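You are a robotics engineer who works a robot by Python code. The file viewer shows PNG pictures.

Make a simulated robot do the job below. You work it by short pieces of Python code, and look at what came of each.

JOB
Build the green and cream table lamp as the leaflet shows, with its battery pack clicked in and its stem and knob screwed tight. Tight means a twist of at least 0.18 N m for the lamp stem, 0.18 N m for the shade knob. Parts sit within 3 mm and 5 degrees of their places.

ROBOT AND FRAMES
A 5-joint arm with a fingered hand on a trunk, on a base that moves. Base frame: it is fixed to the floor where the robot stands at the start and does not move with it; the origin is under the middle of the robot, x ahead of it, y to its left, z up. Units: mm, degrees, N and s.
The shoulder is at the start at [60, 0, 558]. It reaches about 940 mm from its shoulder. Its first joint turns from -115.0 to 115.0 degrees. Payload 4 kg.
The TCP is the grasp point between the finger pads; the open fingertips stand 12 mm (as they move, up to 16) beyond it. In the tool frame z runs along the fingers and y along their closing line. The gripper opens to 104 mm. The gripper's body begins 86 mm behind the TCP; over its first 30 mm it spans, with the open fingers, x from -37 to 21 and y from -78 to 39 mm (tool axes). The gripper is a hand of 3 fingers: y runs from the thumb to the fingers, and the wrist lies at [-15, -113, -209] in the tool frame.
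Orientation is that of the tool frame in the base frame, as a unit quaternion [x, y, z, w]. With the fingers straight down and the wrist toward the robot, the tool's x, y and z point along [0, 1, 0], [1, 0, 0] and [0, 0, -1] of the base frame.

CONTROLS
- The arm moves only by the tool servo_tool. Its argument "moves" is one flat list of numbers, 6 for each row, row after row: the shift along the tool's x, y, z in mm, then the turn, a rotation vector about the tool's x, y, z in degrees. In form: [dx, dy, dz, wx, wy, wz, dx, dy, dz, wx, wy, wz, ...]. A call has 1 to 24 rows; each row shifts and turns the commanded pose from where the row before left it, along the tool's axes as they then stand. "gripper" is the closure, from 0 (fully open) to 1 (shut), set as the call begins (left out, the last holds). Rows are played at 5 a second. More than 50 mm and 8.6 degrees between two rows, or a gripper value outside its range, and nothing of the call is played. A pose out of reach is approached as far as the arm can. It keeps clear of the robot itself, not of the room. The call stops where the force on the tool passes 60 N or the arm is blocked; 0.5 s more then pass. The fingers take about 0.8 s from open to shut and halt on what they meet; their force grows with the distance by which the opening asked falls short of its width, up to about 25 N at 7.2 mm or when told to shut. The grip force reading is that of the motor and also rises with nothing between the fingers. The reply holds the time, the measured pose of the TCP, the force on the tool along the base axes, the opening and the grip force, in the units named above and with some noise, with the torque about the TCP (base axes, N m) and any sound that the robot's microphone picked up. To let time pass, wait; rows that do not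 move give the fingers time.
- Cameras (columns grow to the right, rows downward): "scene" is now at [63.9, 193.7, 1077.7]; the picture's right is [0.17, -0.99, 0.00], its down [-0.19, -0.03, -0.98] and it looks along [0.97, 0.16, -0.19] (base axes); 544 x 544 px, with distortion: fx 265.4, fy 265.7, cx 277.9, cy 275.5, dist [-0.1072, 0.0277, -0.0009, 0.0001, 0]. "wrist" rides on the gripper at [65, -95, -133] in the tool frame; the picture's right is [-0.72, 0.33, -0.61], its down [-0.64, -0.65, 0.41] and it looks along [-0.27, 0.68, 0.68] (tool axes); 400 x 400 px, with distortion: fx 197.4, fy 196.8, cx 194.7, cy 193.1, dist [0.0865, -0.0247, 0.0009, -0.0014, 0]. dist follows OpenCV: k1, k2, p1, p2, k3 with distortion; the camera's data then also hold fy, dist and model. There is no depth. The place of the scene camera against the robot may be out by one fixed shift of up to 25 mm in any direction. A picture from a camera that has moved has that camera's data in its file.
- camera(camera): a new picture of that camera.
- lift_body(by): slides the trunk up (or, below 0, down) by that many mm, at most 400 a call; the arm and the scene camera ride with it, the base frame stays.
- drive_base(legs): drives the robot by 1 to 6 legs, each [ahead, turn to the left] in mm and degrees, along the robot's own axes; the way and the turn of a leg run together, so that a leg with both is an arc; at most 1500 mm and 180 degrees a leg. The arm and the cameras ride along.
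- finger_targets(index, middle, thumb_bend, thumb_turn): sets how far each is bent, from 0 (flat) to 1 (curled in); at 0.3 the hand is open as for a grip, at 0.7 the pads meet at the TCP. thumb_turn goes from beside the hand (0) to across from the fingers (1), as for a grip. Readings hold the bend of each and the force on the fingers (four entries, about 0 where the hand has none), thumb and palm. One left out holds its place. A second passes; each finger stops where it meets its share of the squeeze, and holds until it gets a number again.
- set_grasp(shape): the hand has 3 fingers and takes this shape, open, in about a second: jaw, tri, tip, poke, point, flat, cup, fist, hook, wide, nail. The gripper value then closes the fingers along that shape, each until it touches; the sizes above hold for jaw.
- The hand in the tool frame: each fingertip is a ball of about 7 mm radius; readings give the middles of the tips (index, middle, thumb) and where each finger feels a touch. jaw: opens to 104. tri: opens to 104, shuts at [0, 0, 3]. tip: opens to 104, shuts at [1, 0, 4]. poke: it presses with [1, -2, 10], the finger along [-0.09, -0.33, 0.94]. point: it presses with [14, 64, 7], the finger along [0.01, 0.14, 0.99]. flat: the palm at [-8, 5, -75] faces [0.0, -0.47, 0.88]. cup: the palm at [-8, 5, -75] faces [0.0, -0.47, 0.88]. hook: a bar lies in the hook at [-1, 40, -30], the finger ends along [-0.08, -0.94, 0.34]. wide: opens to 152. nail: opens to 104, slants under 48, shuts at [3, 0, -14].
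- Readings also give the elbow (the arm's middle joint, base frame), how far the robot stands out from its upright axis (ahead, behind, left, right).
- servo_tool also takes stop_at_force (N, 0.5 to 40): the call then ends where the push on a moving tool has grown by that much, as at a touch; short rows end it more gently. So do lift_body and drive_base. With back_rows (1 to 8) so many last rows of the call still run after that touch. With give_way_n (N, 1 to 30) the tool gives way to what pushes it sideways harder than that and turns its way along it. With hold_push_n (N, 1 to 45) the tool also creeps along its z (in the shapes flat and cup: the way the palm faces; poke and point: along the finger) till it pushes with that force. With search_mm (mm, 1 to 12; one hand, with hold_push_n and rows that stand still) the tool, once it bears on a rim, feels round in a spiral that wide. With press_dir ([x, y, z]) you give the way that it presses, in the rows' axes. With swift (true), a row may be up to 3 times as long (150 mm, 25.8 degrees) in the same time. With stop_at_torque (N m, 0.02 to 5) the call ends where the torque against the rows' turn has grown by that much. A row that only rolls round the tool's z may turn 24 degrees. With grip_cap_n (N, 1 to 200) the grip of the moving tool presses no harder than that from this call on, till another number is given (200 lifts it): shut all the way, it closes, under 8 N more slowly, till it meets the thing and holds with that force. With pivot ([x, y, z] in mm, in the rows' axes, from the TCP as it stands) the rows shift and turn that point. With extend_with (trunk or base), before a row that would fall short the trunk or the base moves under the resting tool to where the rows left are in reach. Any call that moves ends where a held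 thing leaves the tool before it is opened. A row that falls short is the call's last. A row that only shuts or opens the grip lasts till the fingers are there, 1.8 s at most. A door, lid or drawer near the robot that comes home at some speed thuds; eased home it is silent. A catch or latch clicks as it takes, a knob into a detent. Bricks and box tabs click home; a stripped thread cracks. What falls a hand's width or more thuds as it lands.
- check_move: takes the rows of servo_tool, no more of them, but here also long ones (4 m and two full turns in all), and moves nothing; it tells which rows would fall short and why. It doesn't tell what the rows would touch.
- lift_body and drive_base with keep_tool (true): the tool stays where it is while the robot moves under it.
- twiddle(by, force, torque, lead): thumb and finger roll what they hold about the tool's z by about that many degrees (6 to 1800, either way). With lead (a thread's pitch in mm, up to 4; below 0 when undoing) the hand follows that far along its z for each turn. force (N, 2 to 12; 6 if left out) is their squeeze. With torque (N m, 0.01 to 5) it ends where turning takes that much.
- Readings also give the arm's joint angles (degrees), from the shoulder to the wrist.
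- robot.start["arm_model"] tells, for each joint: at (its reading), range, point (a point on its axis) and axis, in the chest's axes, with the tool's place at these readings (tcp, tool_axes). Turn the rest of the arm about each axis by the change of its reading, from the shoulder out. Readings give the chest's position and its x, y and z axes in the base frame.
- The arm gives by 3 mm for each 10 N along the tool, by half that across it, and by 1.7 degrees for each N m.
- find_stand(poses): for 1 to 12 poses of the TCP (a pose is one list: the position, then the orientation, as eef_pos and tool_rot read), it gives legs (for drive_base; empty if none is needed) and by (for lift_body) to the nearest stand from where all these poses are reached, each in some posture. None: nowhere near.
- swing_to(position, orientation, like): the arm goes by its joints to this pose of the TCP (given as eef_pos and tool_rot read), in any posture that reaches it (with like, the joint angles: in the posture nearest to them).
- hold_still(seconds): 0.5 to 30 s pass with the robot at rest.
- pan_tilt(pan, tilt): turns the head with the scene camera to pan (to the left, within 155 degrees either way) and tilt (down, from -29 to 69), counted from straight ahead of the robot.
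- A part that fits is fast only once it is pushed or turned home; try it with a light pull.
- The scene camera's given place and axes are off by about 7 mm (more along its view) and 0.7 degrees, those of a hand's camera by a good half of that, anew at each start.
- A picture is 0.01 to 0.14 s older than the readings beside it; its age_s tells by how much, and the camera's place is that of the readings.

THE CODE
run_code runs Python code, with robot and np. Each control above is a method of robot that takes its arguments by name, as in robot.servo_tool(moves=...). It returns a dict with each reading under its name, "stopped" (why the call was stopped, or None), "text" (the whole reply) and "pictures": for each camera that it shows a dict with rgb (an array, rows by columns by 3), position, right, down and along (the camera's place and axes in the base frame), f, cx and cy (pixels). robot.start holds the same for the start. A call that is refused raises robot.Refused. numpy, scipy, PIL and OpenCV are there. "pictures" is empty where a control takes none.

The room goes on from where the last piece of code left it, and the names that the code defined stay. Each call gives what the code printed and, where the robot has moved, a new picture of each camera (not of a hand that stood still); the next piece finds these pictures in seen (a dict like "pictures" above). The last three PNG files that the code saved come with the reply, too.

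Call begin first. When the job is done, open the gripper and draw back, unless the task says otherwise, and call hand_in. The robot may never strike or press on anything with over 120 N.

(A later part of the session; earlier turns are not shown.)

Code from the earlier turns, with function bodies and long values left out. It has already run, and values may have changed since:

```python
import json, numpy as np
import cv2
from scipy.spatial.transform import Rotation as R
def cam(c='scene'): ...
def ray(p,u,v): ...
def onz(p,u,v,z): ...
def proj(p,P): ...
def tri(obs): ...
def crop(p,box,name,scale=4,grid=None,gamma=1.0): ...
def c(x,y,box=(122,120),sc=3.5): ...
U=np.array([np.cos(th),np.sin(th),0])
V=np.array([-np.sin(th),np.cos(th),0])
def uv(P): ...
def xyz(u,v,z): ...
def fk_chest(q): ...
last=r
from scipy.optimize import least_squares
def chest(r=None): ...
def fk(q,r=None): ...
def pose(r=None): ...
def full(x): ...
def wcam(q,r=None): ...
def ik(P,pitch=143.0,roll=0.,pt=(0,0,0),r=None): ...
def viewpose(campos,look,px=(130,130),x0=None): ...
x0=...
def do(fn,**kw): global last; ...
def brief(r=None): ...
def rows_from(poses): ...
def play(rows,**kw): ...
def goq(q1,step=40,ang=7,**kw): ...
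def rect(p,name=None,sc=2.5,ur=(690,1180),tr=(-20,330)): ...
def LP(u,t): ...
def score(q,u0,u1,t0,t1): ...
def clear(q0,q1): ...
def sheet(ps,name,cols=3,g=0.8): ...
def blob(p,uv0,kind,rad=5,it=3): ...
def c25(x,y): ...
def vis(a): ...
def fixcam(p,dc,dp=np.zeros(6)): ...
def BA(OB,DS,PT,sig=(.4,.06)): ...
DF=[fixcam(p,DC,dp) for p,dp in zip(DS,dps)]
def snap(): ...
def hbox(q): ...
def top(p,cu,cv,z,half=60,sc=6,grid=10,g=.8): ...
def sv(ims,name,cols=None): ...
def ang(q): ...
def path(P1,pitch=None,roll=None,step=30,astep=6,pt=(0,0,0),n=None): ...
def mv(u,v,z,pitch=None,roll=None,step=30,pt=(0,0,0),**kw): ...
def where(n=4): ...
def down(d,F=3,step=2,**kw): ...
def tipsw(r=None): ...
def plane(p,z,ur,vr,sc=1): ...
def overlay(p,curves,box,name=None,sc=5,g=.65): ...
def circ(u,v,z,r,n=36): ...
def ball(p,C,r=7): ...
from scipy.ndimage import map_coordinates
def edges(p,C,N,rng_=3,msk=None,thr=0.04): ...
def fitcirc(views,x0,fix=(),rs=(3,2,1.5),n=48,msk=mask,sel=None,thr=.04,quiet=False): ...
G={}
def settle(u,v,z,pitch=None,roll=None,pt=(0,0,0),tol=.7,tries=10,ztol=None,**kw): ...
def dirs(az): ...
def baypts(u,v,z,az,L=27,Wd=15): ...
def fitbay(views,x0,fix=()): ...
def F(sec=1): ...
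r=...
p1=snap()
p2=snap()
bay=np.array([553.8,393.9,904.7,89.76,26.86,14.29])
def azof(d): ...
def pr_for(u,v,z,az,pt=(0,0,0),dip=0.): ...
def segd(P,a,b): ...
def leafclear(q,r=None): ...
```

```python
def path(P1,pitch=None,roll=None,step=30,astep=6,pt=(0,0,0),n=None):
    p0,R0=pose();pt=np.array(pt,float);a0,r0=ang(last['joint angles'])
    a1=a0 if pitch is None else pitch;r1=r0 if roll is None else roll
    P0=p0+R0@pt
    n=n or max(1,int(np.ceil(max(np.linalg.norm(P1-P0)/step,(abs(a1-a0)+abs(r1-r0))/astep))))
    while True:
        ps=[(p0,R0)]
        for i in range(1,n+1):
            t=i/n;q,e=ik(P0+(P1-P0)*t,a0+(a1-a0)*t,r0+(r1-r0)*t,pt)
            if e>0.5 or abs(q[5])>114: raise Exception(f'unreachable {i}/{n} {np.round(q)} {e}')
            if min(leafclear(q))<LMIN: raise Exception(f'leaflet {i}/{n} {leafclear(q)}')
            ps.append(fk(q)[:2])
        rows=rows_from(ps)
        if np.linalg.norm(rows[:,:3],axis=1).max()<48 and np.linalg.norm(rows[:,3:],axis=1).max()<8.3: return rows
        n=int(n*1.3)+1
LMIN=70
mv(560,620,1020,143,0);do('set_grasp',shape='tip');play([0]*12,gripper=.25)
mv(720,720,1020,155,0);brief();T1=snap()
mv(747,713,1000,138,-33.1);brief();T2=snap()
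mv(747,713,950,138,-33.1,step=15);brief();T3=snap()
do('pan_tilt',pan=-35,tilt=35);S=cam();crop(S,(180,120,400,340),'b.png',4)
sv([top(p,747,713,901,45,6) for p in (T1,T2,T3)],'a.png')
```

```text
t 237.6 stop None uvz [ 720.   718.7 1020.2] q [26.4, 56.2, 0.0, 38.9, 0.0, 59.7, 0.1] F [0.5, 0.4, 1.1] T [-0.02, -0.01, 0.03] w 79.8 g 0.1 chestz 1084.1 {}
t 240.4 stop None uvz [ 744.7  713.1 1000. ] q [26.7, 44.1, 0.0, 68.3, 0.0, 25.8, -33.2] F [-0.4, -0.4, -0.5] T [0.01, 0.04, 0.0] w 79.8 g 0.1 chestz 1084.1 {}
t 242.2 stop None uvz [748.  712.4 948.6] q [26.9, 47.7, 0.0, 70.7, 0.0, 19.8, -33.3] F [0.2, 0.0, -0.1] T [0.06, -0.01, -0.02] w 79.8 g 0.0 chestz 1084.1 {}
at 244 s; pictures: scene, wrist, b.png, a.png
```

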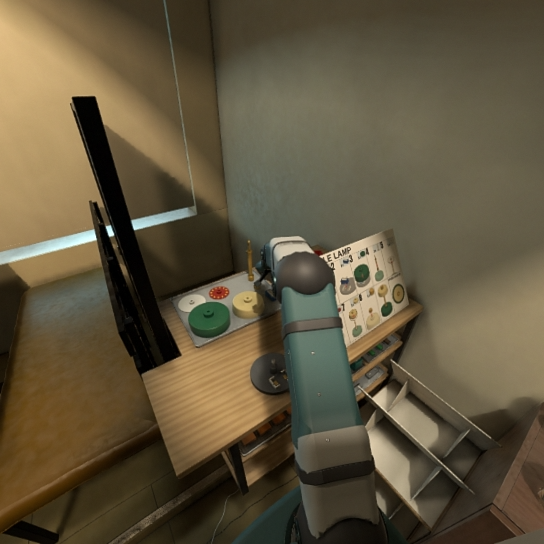

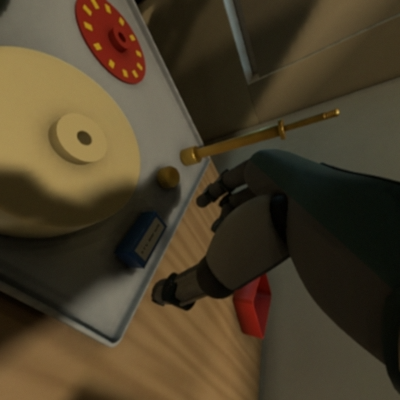

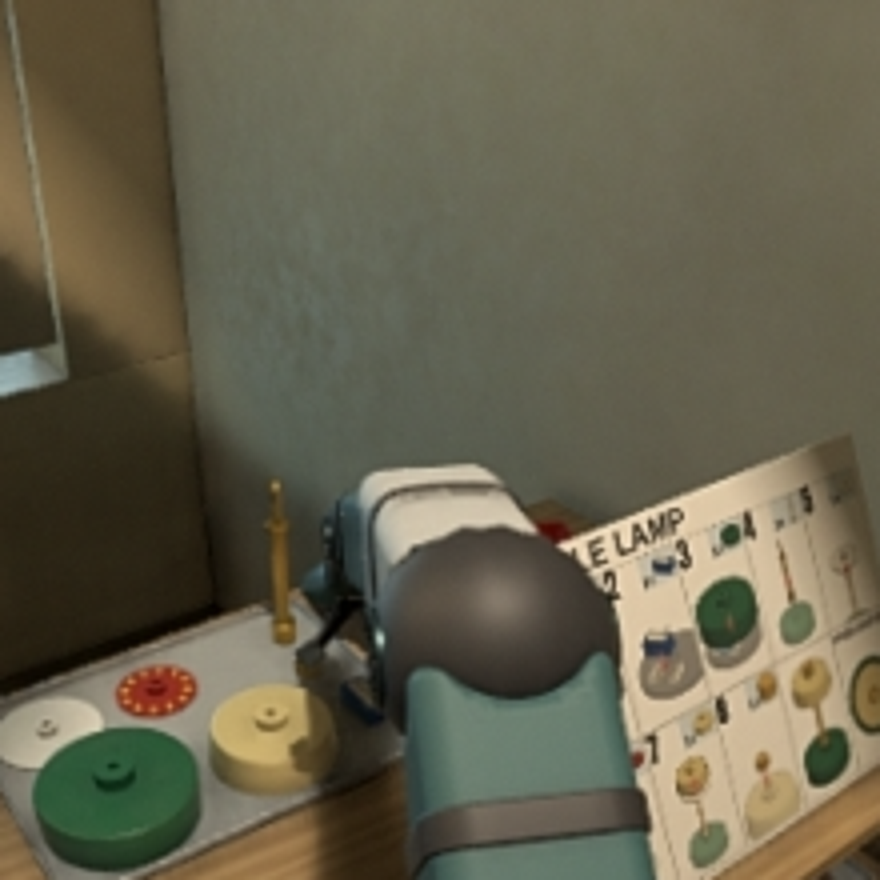

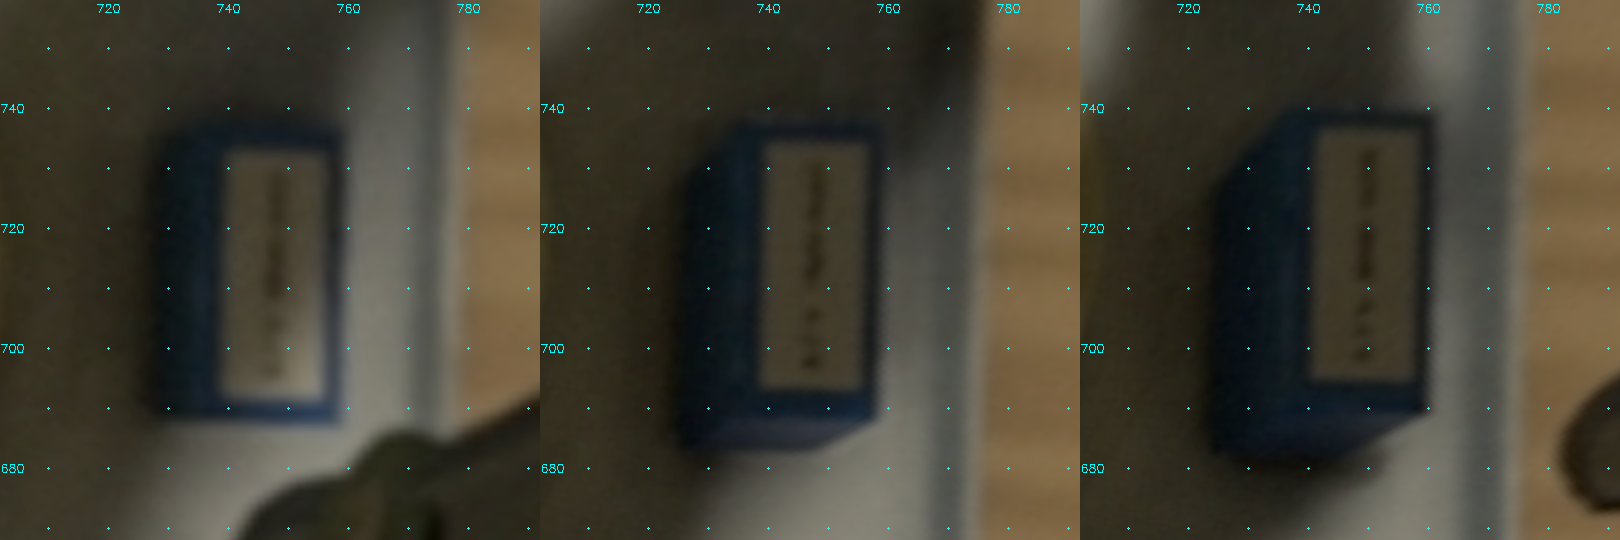

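```python
def rectpts(c,l,w,L,Wd,n=(14,6),fr=.8):
    P=[];T=[]
    for s_ in(-1,1):
        for t in np.linspace(-fr*L,fr*L,n[0]): P.append(c+t*l+s_*Wd*w);T.append(l)
        for t in np.linspace(-fr*Wd*.9,fr*Wd*.9,n[1]): P.append(c+t*w+s_*L*l);T.append(w)
    return np.array(P),np.array(T)
def edges2(p,C,T,rng_,msk=None,thr=.05,ch=None):
    a=proj(p,C);t=proj(p,C+T)-a;n=np.c_[t[:,1],-t[:,0]];n/=np.linalg.norm(n,axis=1)[:,None]+1e-9
    ss=np.arange(-rng_-1,rng_+1.01,.25);S=a[:,None]+ss[None,:,None]*n[:,None]
    im=p['rgb'].astype(float)
    if ch is not None: im=(im@np.array(ch))[...,None]
    pr=np.stack([map_coordinates(im[...,k],[S[...,1],S[...,0]],order=1,mode='nearest') for k in range(im.shape[2])],-1)
    g=np.linalg.norm(pr[:,8:]-pr[:,:-8],axis=2)/(np.linalg.norm(pr.mean(1),axis=1)[:,None]+10);s2=ss[4:-4];out=[]
    for i in range(len(C)):
        if not(4<a[i,0]<im.shape[1]-5 and 4<a[i,1]<im.shape[0]-5): continue
        if msk is not None and not msk[int(a[i,1]),int(a[i,0])]: continue
        k=g[i].argmax()
        if g[i,k]<thr or k==0 or k==len(s2)-1: continue
        w=np.clip(g[i]-.7*g[i,k],0,None)*(abs(s2-s2[k])<1.6);out.append((i,a[i]+(w*s2).sum()/w.sum()*n[i],n[i]))
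    return out
def fitm(views,model,x0,fix=(),rs=(3,2,1.5),msk=None,thr=.05,ch=None,quiet=False,perview=False):
    x=np.array(x0,float);free=[i for i in range(len(x)) if i not in fix]
    M=(lambda x,p:model(x,p)) if perview else (lambda x,p:model(x))
    for rg in rs:
        E=[edges2(p,*M(x,p),rg,msk,thr,ch) for p in views]
        def f(y):
            xx=x.copy();xx[free]=y;res=[]
            for p,Ei in zip(views,E):
                if Ei:
                    C=M(xx,p)[0];a=proj(p,C[[e[0] for e in Ei]]);res.append(((a-np.array([e[1] for e in Ei]))*np.array([e[2] for e in Ei])).sum(1))
            return np.concatenate(res)
        o=least_squares(f,x[free],loss='cauchy',f_scale=.4);x[free]=o.x
    if not quiet: print(np.round(x,1),'n',len(o.fun),'mad',round(np.median(abs(o.fun)),2))
    return x
def label(x): return rectpts(xyz(*x[:3]),*dirs(x[3]),x[4],x[5])
bt=fitm([T1,T2,T3],label,(746.6,712.6,904,1.3,21,8.6),ch=(1,0,0))
for p in (T1,T2,T3): fitm([p],label,bt,fix=(2,4,5),ch=(1,0,0))
PTIP=np.array([0,0,3.3])
pr=pr_for(bt[0],bt[1],897,bt[3],PTIP);print(pr)
play([0]*12,gripper=.33)
print(settle(bt[0],bt[1],925,*pr,pt=PTIP));brief()
mv(bt[0],bt[1],900,*pr,pt=PTIP,step=6,stop_at_force=3)
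print(settle(bt[0],bt[1],897.5,*pr,pt=PTIP));brief();print(np.round(tipsw(),1),last.get('touch'))
p=snap();overlay(p,[label(bt)[0]],(90,160,250,330),'a.png',5);
```

```text
[746.4 711.8 906.7   1.4  20.1   9.7] n 118 mad 0.32
[746.9 711.7 906.7   1.1  20.1   9.7] n 40 mad 0.14
[745.7 711.2 906.7   1.6  20.1   9.7] n 40 mad 0.06
[746.5 712.  906.7   1.6  20.1   9.7] n 39 mad 0.06
[138.04843267 -33.03355734]
[746.1 712.  924.8]
t 247.2 stop None uvz [744.9 712.  927.9] q [26.7, 48.9, 0.0, 72.3, 0.0, 16.7, -32.9] F [0.2, -0.2, -0.6] T [0.0, -0.02, -0.02] w 71.8 g 0.1 chestz 1084.1 {}
[746.2 712.2 896.7]
t 251.2 stop None uvz [745.  712.3 899.8] q [26.8, 51.2, 0.0, 72.7, 0.0, 14.2, -33.2] F [-0.1, -0.4, -0.5] T [0.01, 0.0, 0.0] w 71.8 g 0.0 chestz 1084.1 {}
[[746.5 754.9 895.2]
 [736.1 708.7 946.8]
 [745.  670.7 897.4]] None
at 252 s; pictures: scene, wrist, a.png
```

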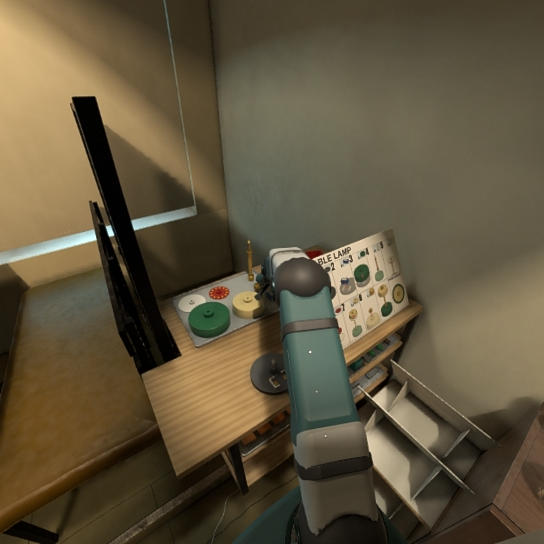

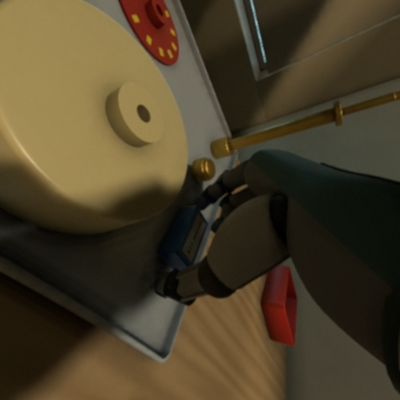

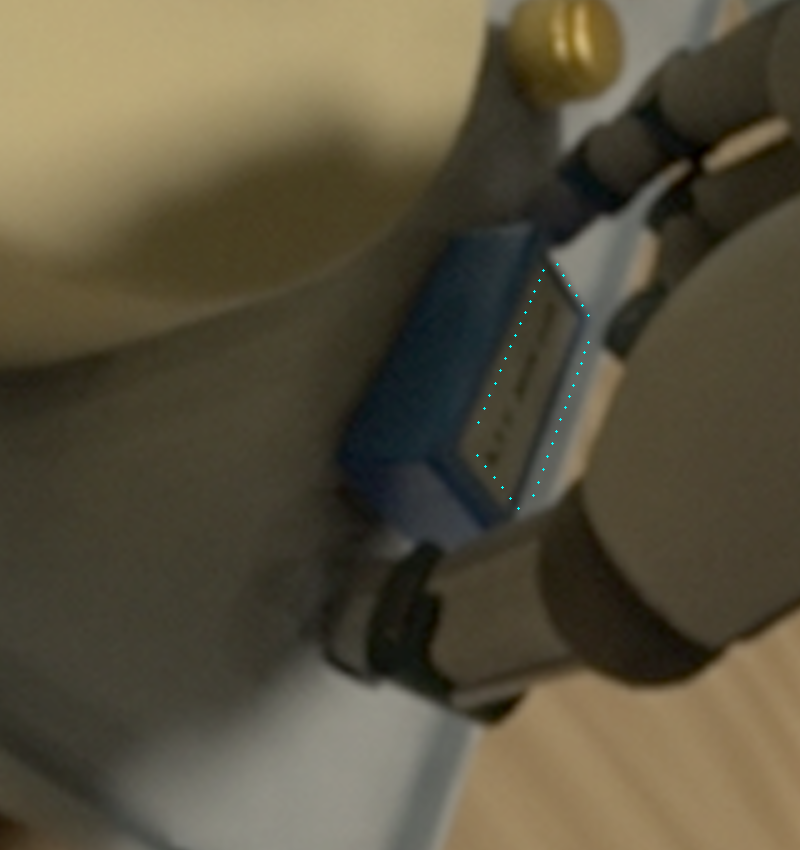

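```python
T4=p
r=play([0]*30,gripper=1,grip_cap_n=10);brief();print(last['fingertips'],last['finger forces'],last.get('touch'))
ZG=pose()[0][2];print(np.round(tipsw(),1))
mv(bt[0],bt[1],950,*pr,pt=PTIP,step=10);brief();F()
p=snap();crop(p,(90,160,250,330),'a.png',5,gamma=.65)
```

```text
t 254.2 stop None uvz [745.  712.  899.3] q [26.8, 51.2, 0.0, 72.7, 0.0, 14.3, -33.2] F [0.4, -0.1, 0.0] T [-0.02, 0.01, -0.02] w 44.4 g 9.8 chestz 1084.1 {}
[[0.3, 27.1, 4.0], [-8.7, -3.8, -56.3], [0.1, -33.0, 3.1]] [9.5, 0.0, 0.0, 0.1, 9.6, 0.1] [[0.0, 22.1, 4.3], None, [-0.1, -27.6, 3.3]]
[[746.9 739.1 895.3]
 [732.5 708.9 954.9]
 [745.2 679.  896.6]]
t 255.9 stop None uvz [745.6 710.5 953.9] q [26.8, 46.5, 0.0, 72.2, 0.0, 19.2, -32.9] F [-0.3, 0.2, -0.5] T [0.02, 0.0, -0.01] w 44.4 g 10.0 chestz 1084.1 {}
  uvz [745.7 710.7 953.5] Fuv [ 0.  -0.  -0.4] Tuv [-0.    0.04  0.  ] ff [9.5, 0.0, 0.0, 0.1, 9.4, 0.0] w 44.4
at 257 s; pictures: scene, wrist, a.png
```

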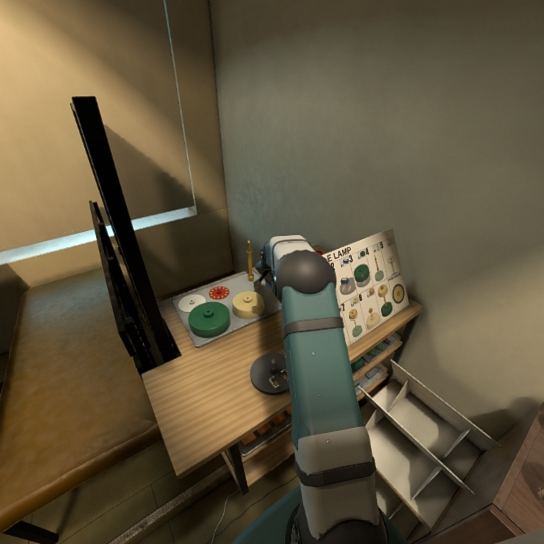

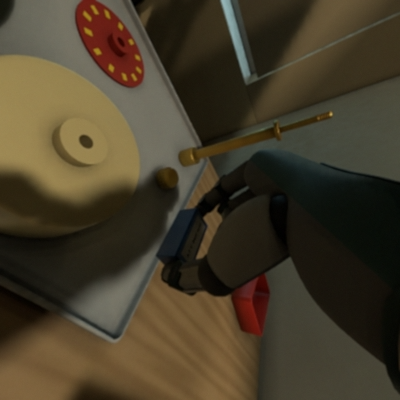

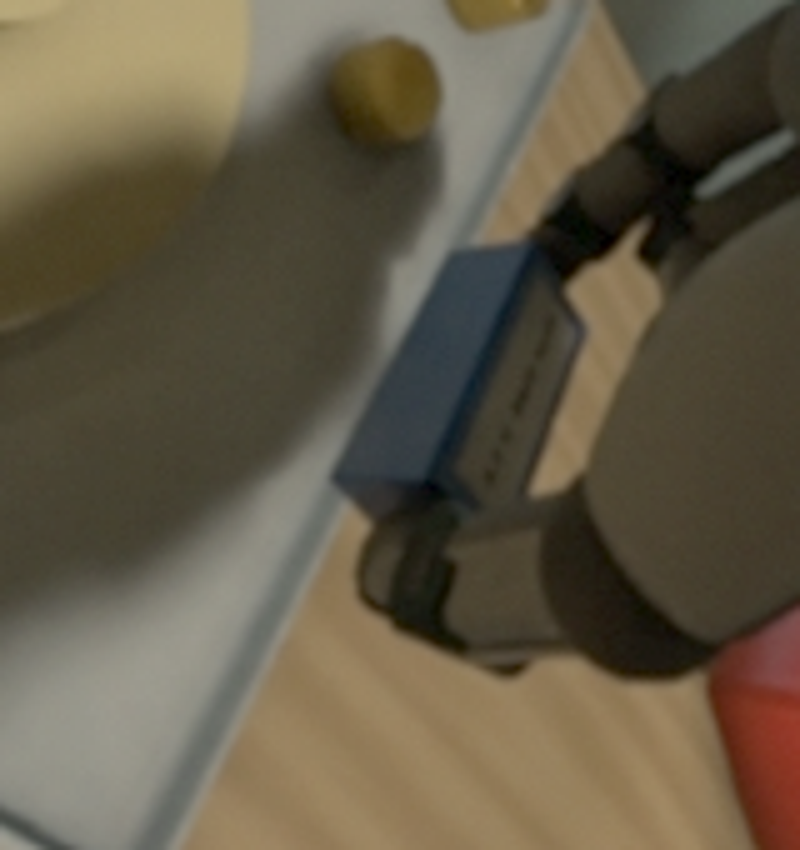

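```python
mv(bt[0],bt[1],1000,*pr,pt=PTIP,step=20);mv(560,640,1000,*pr,pt=PTIP);mv(420,530,960,*pr,pt=PTIP)
mv(420,530,900,*pr,pt=PTIP,step=12);brief()
r=down(14,2.5,1);brief();F();print(np.round(tipsw(),1))
play([0]*24,gripper=.3);mv(420,530,985,*pr,pt=PTIP,step=15);A1=snap()
mv(440,550,1000,150,0);A2=snap()
sv([top(p,420,530,900,45,6) for p in (A1,A2)],'a.png')
```

```text
t 263.6 stop None uvz [417.9 528.4 901.8] q [0.5, 17.0, 0.0, 135.0, 0.0, -14.2, -33.1] F [0.1, 0.5, -0.1] T [0.03, 0.01, 0.01] w 44.4 g 10.1 chestz 1084.1 {}
STOPPED stopped in row 11: the force on the tool changed by as much as was asked; the commanded pose now lies on the row's line, as far along as the tool got
t 266.4 stop stopped in row 11: the force on the tool changed by as much as was asked; the commanded pose now lies on the row's line, as far along as the tool got uvz [418.4 528.5 895.3] q [0.4, 18.4, 0.0, 134.9, 0.0, -15.4, -33.0] F [0.0, -0.2, 0.1] T [0.0, 0.03, 0.0] w 44.1 g 10.2 chestz 1084.1 {}
  uvz [418.3 528.5 895.3] Fuv [0.3 0.1 0.9] Tuv [-0.01 -0.   -0.02] ff [10.2, 0.1, 0.1, 0.0, 9.9, 0.0] w 44.1
[[407.9 553.6 891.6]
 [408.3 520.5 953.2]
 [433.2 499.1 892.2]]
at 274 s; pictures: scene, wrist, a.png
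```

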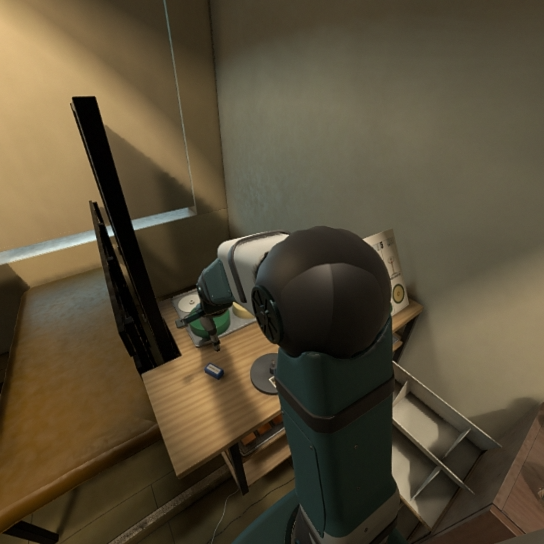

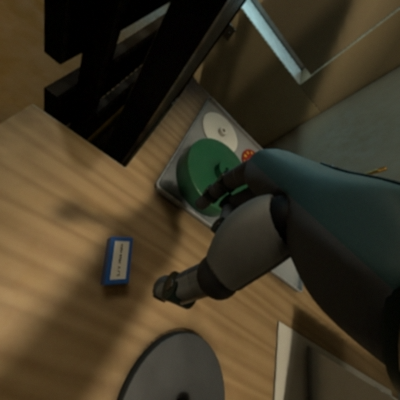

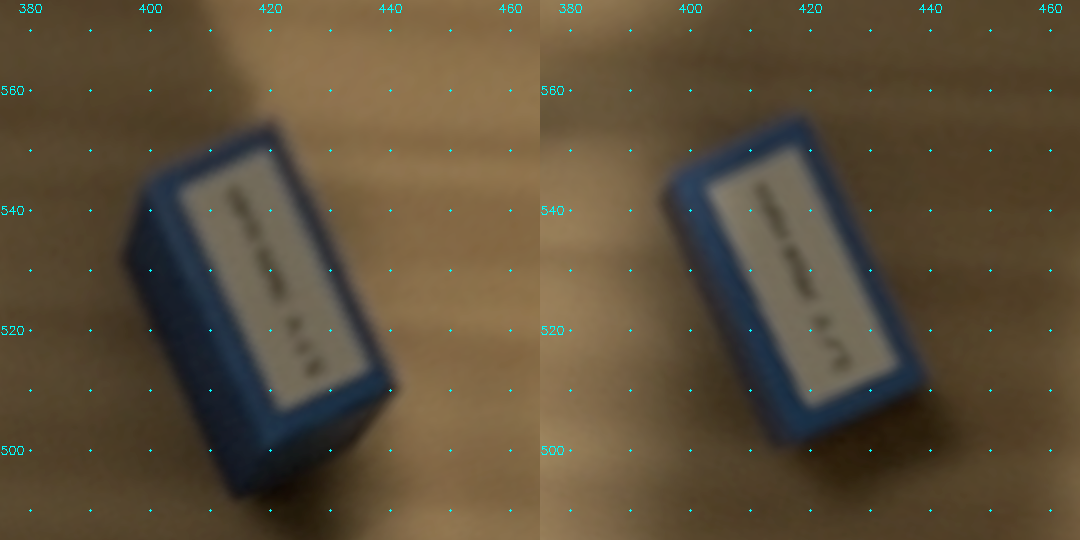

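```python
def edges2(p,C,T,rng_,msk=None,thr=.05,ch=None,sign=0):
    a=proj(p,C);t=proj(p,C+T)-a;n=np.c_[t[:,1],-t[:,0]];n/=np.linalg.norm(n,axis=1)[:,None]+1e-9
    if sign: n*=np.sign(((a-a.mean(0))*n).sum(1))[:,None]
    ss=np.arange(-rng_-1,rng_+1.01,.25);S=a[:,None]+ss[None,:,None]*n[:,None]
    im=p['rgb'].astype(float)
    if ch is not None: im=(im@np.array(ch[:3]))[...,None]
    pr=np.stack([map_coordinates(im[...,k],[S[...,1],S[...,0]],order=1,mode='nearest') for k in range(im.shape[2])],-1)
    if ch is not None and len(ch)==4: 
        n_=np.sign(((a-a.mean(0))*n).sum(1))[:,None]
        g=ch[3]*n_*(pr[:,:-8,0]-pr[:,8:,0])/(np.abs(pr).mean(1)+10)
    else: g=np.linalg.norm(pr[:,8:]-pr[:,:-8],axis=2)/(np.linalg.norm(pr.mean(1),axis=1)[:,None]+10)
    s2=ss[4:-4];out=[]
    for i in range(len(C)):
        if not(4<a[i,0]<im.shape[1]-5 and 4<a[i,1]<im.shape[0]-5): continue
        if msk is not None and not msk[int(a[i,1]),int(a[i,0])]: continue
        k=g[i].argmax()
        if g[i,k]<thr or k==0 or k==len(s2)-1: continue
        w=np.clip(g[i]-.7*g[i,k],0,None)*(abs(s2-s2[k])<1.6);out.append((i,a[i]+(w*s2).sum()/w.sum()*n[i],n[i]))
    return out
LCH=(1,0,0,1)
bt0=fitm([T1,T2,T3,T4],label,(746.6,712.6,904,1.3,21,8.6),ch=LCH,rs=(2,1.5,1.5))
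bt=fitm([A1,A2],label,(419.5,528.7,900,-24,21,8.6),ch=LCH)
def findbat(p,cu,cv,z=900,half=70,quiet=False):
    im=top(p,cu,cv,z,half,2,grid=0,g=1).astype(float)
    blue=((im[...,2]>im[...,0]*1.25+3)).astype(np.uint8)
    blue=cv2.morphologyEx(blue,cv2.MORPH_CLOSE,np.ones((5,5),np.uint8))
    cs,h=cv2.findContours(blue,cv2.RETR_CCOMP,cv2.CHAIN_APPROX_NONE)
    cs=[c for c,hh in zip(cs,h[0]) if hh[3]>=0];c=max(cs,key=cv2.contourArea)
    (x,y),(w,hh),a=cv2.minAreaRect(c);d=np.array([np.cos(np.radians(a)),np.sin(np.radians(a))])
    if w<hh: d=np.array([-d[1],d[0]])
    az=(np.degrees(np.arctan2(d[0],-d[1]))+90)%180-90
    return fitm([p],label,(cu-half+x/2,cv+half-y/2,z,az,LB[0],LB[1]),fix=(2,4,5),ch=LCH,quiet=quiet)
LB=bt[4:6]
findbat(A1,420,530);findbat(A2,420,530);
r=do('set_grasp',shape='poke');play([0]*18);print(last['fingertips'],last['bend'])
```

```text
[746.3 712.2 903.5   1.   20.3   8. ] n 149 mad 0.25
[418.2 526.6 904.7 -24.9  21.5   8.1] n 68 mad 0.08
Traceback (most recent call last):
  File "code36", line 35, in <module>
    findbat(A1,420,530);findbat(A2,420,530);
    ~~~~~~~^^^^^^^^^^^^
  File "code36", line 29, in findbat
    cs=[c for c,hh in zip(cs,h[0]) if hh[3]>=0];c=max(cs,key=cv2.contourArea)
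                                                  ~~~^^^^^^^^^^^^^^^^^^^^^^^^
ValueError: max() iterable argument is empty
at 274 s; pictures: none, as the robot has not moved
```

```python
LB=(20.6,8.2)
def findbat(p,cu,cv,z=899.5,half=70,quiet=False):
    im=top(p,cu,cv,z,half,2,grid=0,g=1).astype(np.float32)
    b=(im[...,2]-im[...,0])/(im.sum(2)+15)
    yy,xx=np.mgrid[-60:61,-60:61]/2.;best=None
    for az in np.arange(-90,90,3):
        a=np.radians(az);l=abs(xx*np.sin(a)-yy*np.cos(a));w=abs(xx*np.cos(a)+yy*np.sin(a))
        inn=(l<20)&(w<7.5);ring=(l<24.5)&(w<12)&~((l<21.5)&(w<9))
        k=(ring/ring.sum()-inn/inn.sum()).astype(np.float32)
        sc=cv2.filter2D(b,-1,k);j=np.unravel_index(sc.argmax(),sc.shape)
        if best is None or sc[j]>best[0]: best=(sc[j],az,j)
    _,az,(y,x)=best
    return fitm([p],label,(cu-half+x/2,cv+half-y/2,z,az,*LB),fix=(2,4,5),ch=LCH,quiet=quiet)
findbat(A1,420,530);bt=findbat(A2,420,530)
r=do('set_grasp',shape='poke');play([0]*18);print(last['fingertips'],last['bend'])
```

```text
[420.6 528.7 899.5 -24.9  20.6   8.2] n 40 mad 0.06
[418.7 529.1 899.5 -24.8  20.6   8.2] n 40 mad 0.15
[[1.7, -0.7, 3.4], [-9.0, -3.5, -47.1], [5.8, -2.8, -41.3]] [0.71, 0.93, 1.0, 1.0]
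at 276 s; pictures: scene, wrist
```

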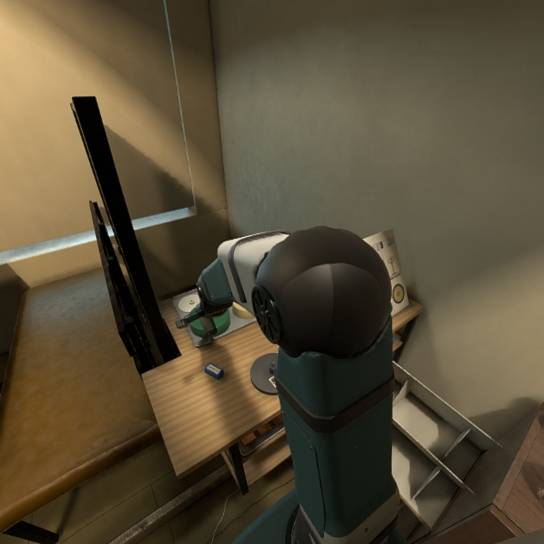

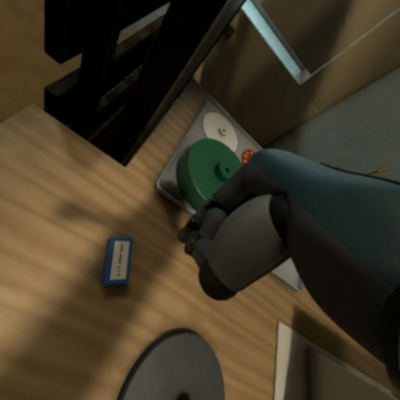

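```python
PK=np.array([1.7,-.7,3.4])
def simpush(b,daz,end=-1,lever=19,c=24.,ds=.5,rb=6.5):
    C=np.array(b[:2],float);az=b[3];sg=np.sign(daz)
    def lw(az): a=np.radians(az);return np.array([np.sin(a),np.cos(a)]),np.array([np.cos(a),-np.sin(a)])
    pts=[];az1=az+daz
    while True:
        l,w=lw(az);nd=w*sg*end   # push direction
        r=end*lever*l-12.4*nd;pts.append(C+r-rb*nd)
        if sg*(az-az1)>=0: break
        vp=nd*ds;om=(r[0]*vp[1]-r[1]*vp[0])/(c*c+r@r)
        C=C+vp-om*np.array([-r[1],r[0]]);az-=np.degrees(om)
    l,w=lw(b[3]);return np.array(pts),w*sg*end,nd,C,az
def rows_via(Ps,pitch,roll,pt):
    ps=[pose()]
    for P in Ps:
        q,e=ik(P,pitch,roll,pt);assert e<.5,(q,e);ps.append(fk(q)[:2])
    return rows_from(ps)
def push(b,daz,end=-1,c=24.,z=889.5,pitch=127):
    pts,n0,n1,C,az=simpush(b,daz,end,c=c);print('predict',np.round(C,1),round(az,1),len(pts)*.5)
    s0=pts[0]-8*n0
    mv(*s0,925,pitch,0,pt=PK);mv(*s0,z+2,pitch,0,pt=PK,step=8,stop_at_force=3);print(settle(*s0,z,pitch,0,pt=PK,tol=.8))
    way=[pts[0]-4*n0]+list(pts[:-1:6])+[pts[-1]]
    play(rows_via([xyz(*a,z) for a in way],pitch,0,PK),stop_at_force=8);brief()
    e=pts[-1]-6*n1;mv(*e,z+2,pitch,0,pt=PK);mv(*e,930,pitch,0,pt=PK,step=15)
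    mv(C[0]+25,C[1]+25,975,150,0);p=snap();return findbat(p,*C),p
bt,p=push(bt,45)
sv([top(p,bt[0],bt[1],899.5,45,6)],'a.png')
```

```text
predict [388.6 537.4] 20.6 46.0
[451.  523.3 889.8]
t 287.8 stop None uvz [401.8 513.9 892.4] q [1.2, 19.4, 0.0, 144.6, 0.0, -37.2, 0.3] F [0.6, -0.4, 0.1] T [0.04, 0.0, 0.0] w 0.0 g 0.0 chestz 1084.1 {}
[380.8 525.8 899.5  10.8  20.6   8.2] n 40 mad 0.12
at 291 s; pictures: scene, wrist, a.png
```

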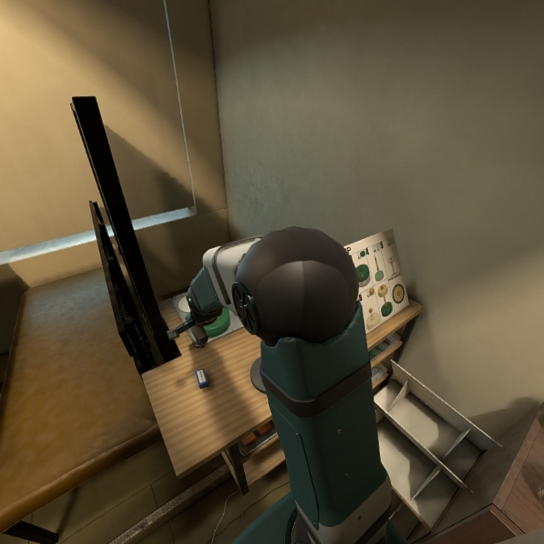

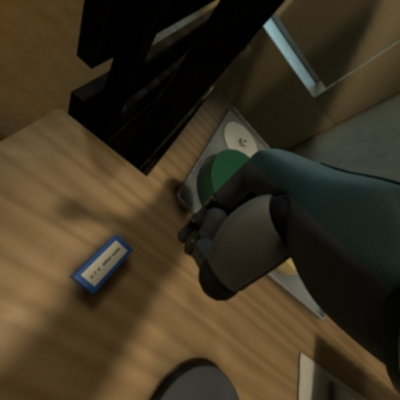

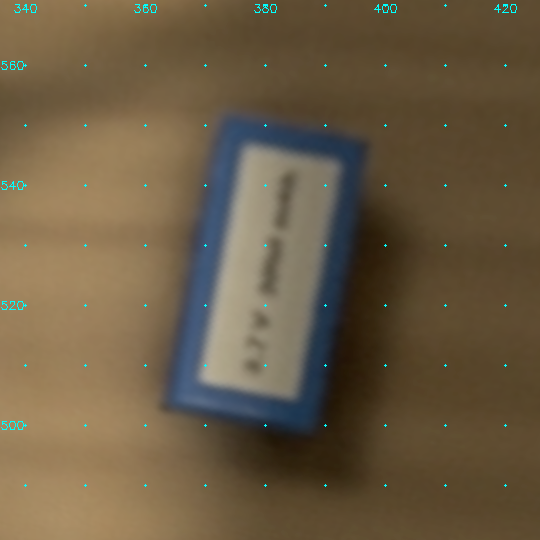

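```python
bt,p=push(bt,40,end=1,c=28)
def need(b,off=-14):
    l,w=dirs(bay[3]);g=xyz(*bay[:2],912)+off*l;prp=pr_for(*uv(g),bay[3]-90,PTIP);qp,_=ik(g,*prp,PTIP)
    l,w=dirs(b[3] if b[3]>30 else 66);g=xyz(*b[:2],895)+off*l;q,_=ik(g,*prp,PTIP)
    return bay[3]-(qp[0]-q[0]),prp
print(need(bt))
sv([top(p,bt[0],bt[1],899.5,45,6)],'a.png')
```

```text
predict [405.7 501.1] 51.0 48.5
[358.2 549.6 888.8]
t 302.3 stop None uvz [409.6 527.3 893.6] q [2.0, 20.4, 0.0, 141.8, 0.0, -35.1, 0.2] F [-0.1, 0.0, -0.7] T [-0.02, 0.02, -0.01] w 0.0 g 0.1 chestz 1084.1 {}
[409.6 505.6 899.5  50.9  20.6   8.2] n 40 mad 0.15
(np.float64(66.76763894133353), array([139.52749127, -27.97501983]))
at 306 s; pictures: scene, wrist, a.png
```

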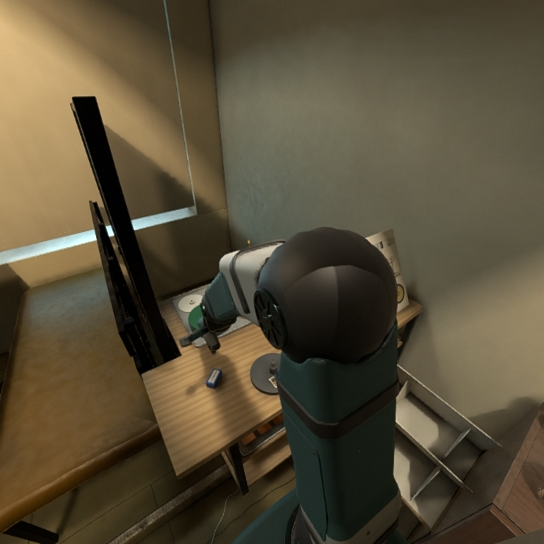

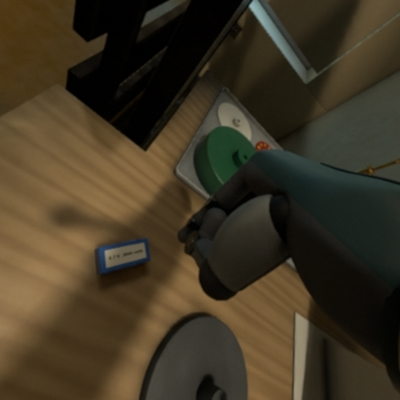

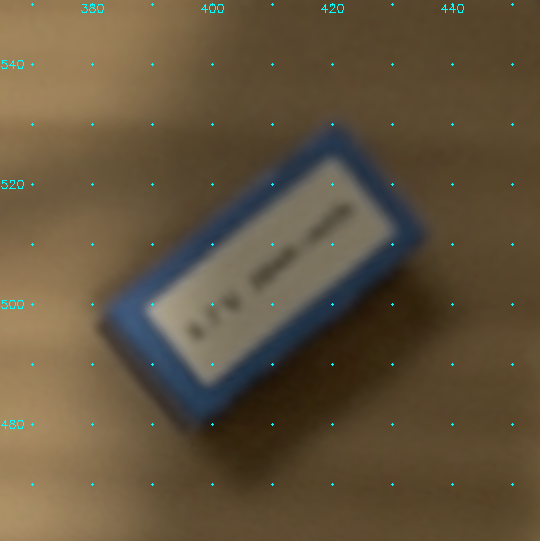

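```python
do('lift_body',by=150);brief()
bt,p=push(bt,14,end=-1,c=28)
print(need(bt))
sv([top(p,bt[0],bt[1],899.5,45,6)],'a.png')
```

```text
t 308.5 stop None uvz [ 432.8  525.8 1124.5] q [4.9, 9.2, 0.0, 124.1, 0.0, 16.5, -0.3] F [0.3, 0.8, 0.6] T [0.0, -0.01, -0.02] w 0.0 g 0.0 chestz 1232.2 {}
predict [405.7 517.6] 65.2 17.5
[412.1 472.4 890.5]
t 317.0 stop None uvz [398.8 492.  892.1] q [0.8, 51.0, 0.0, 139.3, 0.0, -63.5, -0.1] F [-0.9, -0.7, -0.6] T [0.02, -0.03, 0.0] w 0.0 g 0.1 chestz 1232.2 {}
[402.7 519.3 899.5  67.2  20.6   8.2] n 40 mad 0.17
(np.float64(65.65060175678603), array([139.51308522, -28.04031626]))
at 320 s; pictures: scene, wrist, a.png
```

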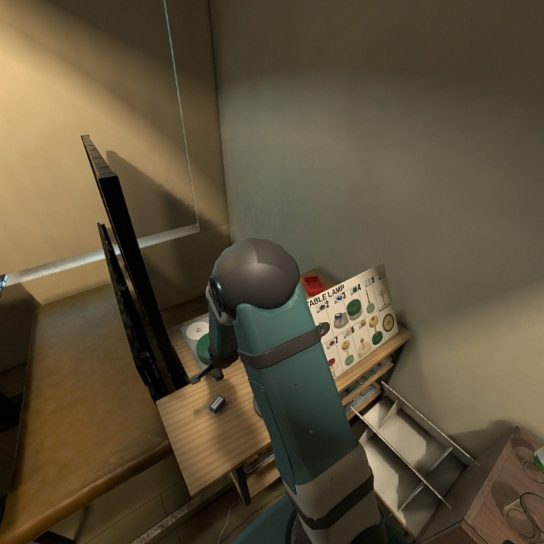

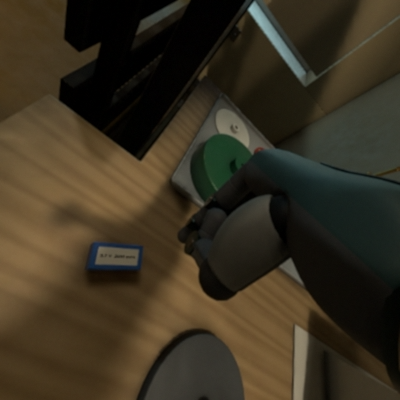

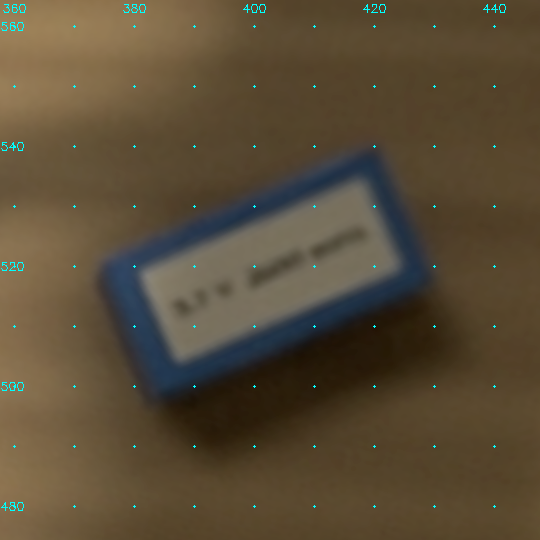

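```python
PTIP=np.array([0,0,3.5])
l,w=dirs(bt[3]);g=uv(xyz(*bt[:2],895)-14*l);pr=pr_for(*g,bt[3]-90,PTIP);print(g,pr)
do('set_grasp',shape='tip');play([0]*18,gripper=.6)
mv(g[0],g[1],935,*pr,pt=PTIP);p=snap();b2=findbat(p,*bt[:2])
bt=(bt+b2)/2
l,w=dirs(bt[3]);g=uv(xyz(*bt[:2],895)-14*l);pr=pr_for(*g,bt[3]-90,PTIP);print(g,pr)
mv(g[0],g[1],900,*pr,pt=PTIP,step=8,stop_at_force=3);print(settle(*g,*pr,pt=PTIP,tol=.7,ztol=.5))
p0=snap();print(np.round(tipsw(),1))
r=play([0]*30,gripper=1,grip_cap_n=14);brief();print(last['fingertips'],last['finger forces'],last.get('touch'));print(np.round(tipsw(),1))
p1=snap()
mv(g[0],g[1],940,*pr,pt=PTIP,step=10);p2=snap()
def boxpts(c,l,w,h,n=10):
    P=[]
    for a in(-1,1):
        for b in(0,-1):
            P+=[c+t*l+a*12.4*w+b*20*h for t in np.linspace(-24.8,24.8,2*n)]+[c+a*24.8*l+t*w+b*20*h for t in np.linspace(-12.4,12.4,n)]
        for b in (-1,1): P+=[c+a*24.8*l+b*12.4*w-t*h for t in np.linspace(0,20,n)]
    return np.array(P)
bx=boxpts(xyz(*bt[:3]),*dirs(bt[3]),np.array([0,0,1.]))
sv([overlay(p0,[bx],(110,170,240,320),None,4.5),overlay(p1,[bx],(110,170,240,320),None,4.5),overlay(p2,[],(110,170,240,320),None,4.5)],'a.png')
```

```text
[389.75501393 513.89647192 895.        ] [139.99098247 -26.15619404]
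[402.4 519.2 899.5  66.4  20.6   8.2] n 33 mad 0.09
[389.66692702 513.73523965 895.        ] [139.87077673 -26.63178192]
[389.9 513.7 894.8]
[[379.8 539.  894.6]
 [385.9 508.  945.8]
 [401.4 486.3 895. ]]
t 333.9 stop None uvz [389.1 513.2 898. ] q [-2.8, 43.5, 0.0, 131.8, 0.0, -35.7, -26.5] F [-0.6, -0.5, -0.2] T [0.0, 0.0, -0.02] w 20.5 g 13.8 chestz 1232.2 {}
[[0.1, 16.9, 3.7], [-9.5, -2.7, -56.7], [-0.3, -18.2, 2.7]] [13.4, 0.1, 0.0, 0.0, 13.4, 0.1] [[-0.1, 11.6, 4.2], None, [-0.2, -12.7, 3.7]]
[[383.3 529.2 894.5]
 [383.4 507.8 955. ]
 [397.2 496.9 895.5]]
at 337 s; pictures: scene, wrist, a.png
```

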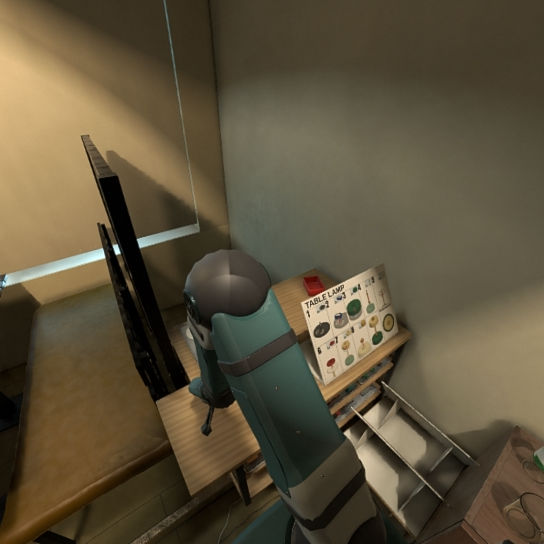

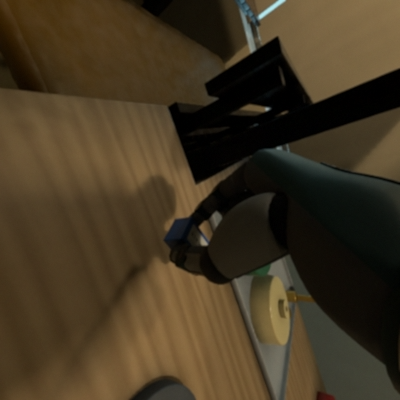

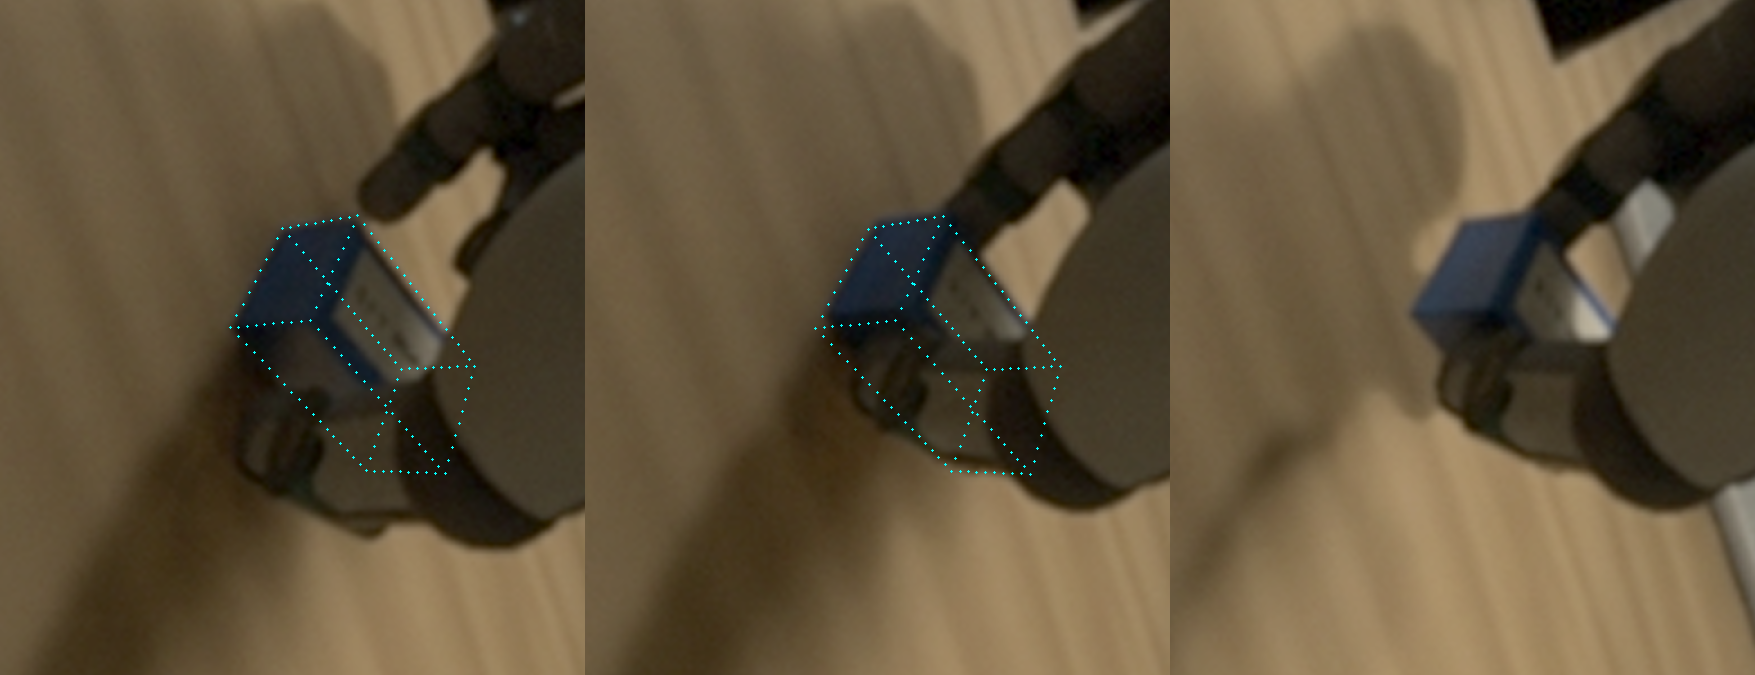

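```python
l,w=dirs(bt[3]);Z=np.array([0,0,1.])
Rb=np.array([l,-w,Z]).T   # x long, y to the far side, z up
cb=xyz(*bt[:3])
print('det',np.linalg.det(Rb))
cH=p1['Rt'].T@(cb-p1['tcp']);RH=p1['Rt'].T@Rb
def seg(a,b,n): 
    a,b=np.array(a,float),np.array(b,float);return [a+(b-a)*t for t in np.linspace(.1,.9,n)],[(b-a)/np.linalg.norm(b-a)]*n
LL,WW,HH=24.8,12.3,20
SE=[seg((-LL,-WW,-HH),(-LL,WW,-HH),10),seg((-LL,WW,-HH),(-LL,WW,0),8),seg((-LL,-WW,-HH),(-LL,-WW,-8),5),seg((-LL,-WW,-HH),(-17,-WW,-HH),4),seg((-8,WW,0),(20,WW,0),10),seg((-LB[0],-LB[1]+3,0),(-LB[0],LB[1],0),6),seg((-LB[0],LB[1],0),(15,LB[1],0),12)]
SP=np.vstack([a for a,b in SE]);ST=np.vstack([b for a,b in SE])
def inhand(x,p):
    Rr=RH@R.from_rotvec(np.radians(x[3:6])).as_matrix();piv=np.array([-14,0,-4.5])
    c=cH+RH@(x[:3]+piv)-Rr@piv
    return p['tcp']+p['Rt']@c,p['Rt']@Rr
def bmodel(x,p):
    c,Rr=inhand(x,p);return c+SP@Rr.T,ST@Rr.T
mv(470,440,975,*pr,pt=PTIP);p3=snap()
mv(540,394,975,*pr,pt=PTIP);p4=snap()
x0=np.zeros(6)
sv([overlay(p,[bmodel(x0,p)[0]],(150,200,230,280),None,7) for p in (p0,p1,p2,p3,p4)],'a.png',3)
```

```text
det 0.9999999999999998
Traceback (most recent call last):
  File "code42", line 18, in <module>
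    mv(470,440,975,*pr,pt=PTIP);p3=snap()
    ~~^^^^^^^^^^^^^^^^^^^^^^^^^
  File "code20", line 19, in mv
    return play(path(xyz(u,v,z),pitch,roll,step,pt=pt),**kw)
                ~~~~^^^^^^^^^^^^^^^^^^^^^^^^^^^^^^^^^^
  File "code32", line 11, in path
    if e>0.5 or abs(q[5])>114: raise Exception(f'unreachable {i}/{n} {np.round(q)} {e}')
                               ^^^^^^^^^^^^^^^^^^^^^^^^^^^^^^^^^^^^^^^^^^^^^^^^^^^^^^^^^
Exception: unreachable 4/4 [  9.  24.   0. 147.   0. -31. -27.] 6.064043309844527
at 337 s; pictures: none, as the robot has not moved
```

```python
do('lift_body',by=150);brief()
mv(400,500,975,*pr,pt=PTIP);p3=snap()
mv(540,394,975,*pr,pt=PTIP);brief();p4=snap()
x0=np.zeros(6)
sv([overlay(p,[bmodel(x0,p)[0]],(150,200,230,280),None,7) for p in (p0,p1,p2,p3,p4)],'a.png',3)
```

```text
t 338.9 stop None uvz [ 387.6  513.3 1093.1] q [-2.9, 34.9, 0.0, 134.3, 0.0, -29.2, -26.7] F [0.0, -0.1, -0.4] T [0.02, 0.01, 0.01] w 20.5 g 13.7 chestz 1381.5 {}
t 342.8 stop None uvz [537.5 396.3 979.8] q [21.1, 57.4, 0.0, 140.1, 0.0, -57.7, -26.7] F [0.6, -0.1, -0.5] T [0.02, -0.02, -0.01] w 19.6 g 14.3 chestz 1381.6 {}
at 343 s; pictures: scene, wrist, a.png
```

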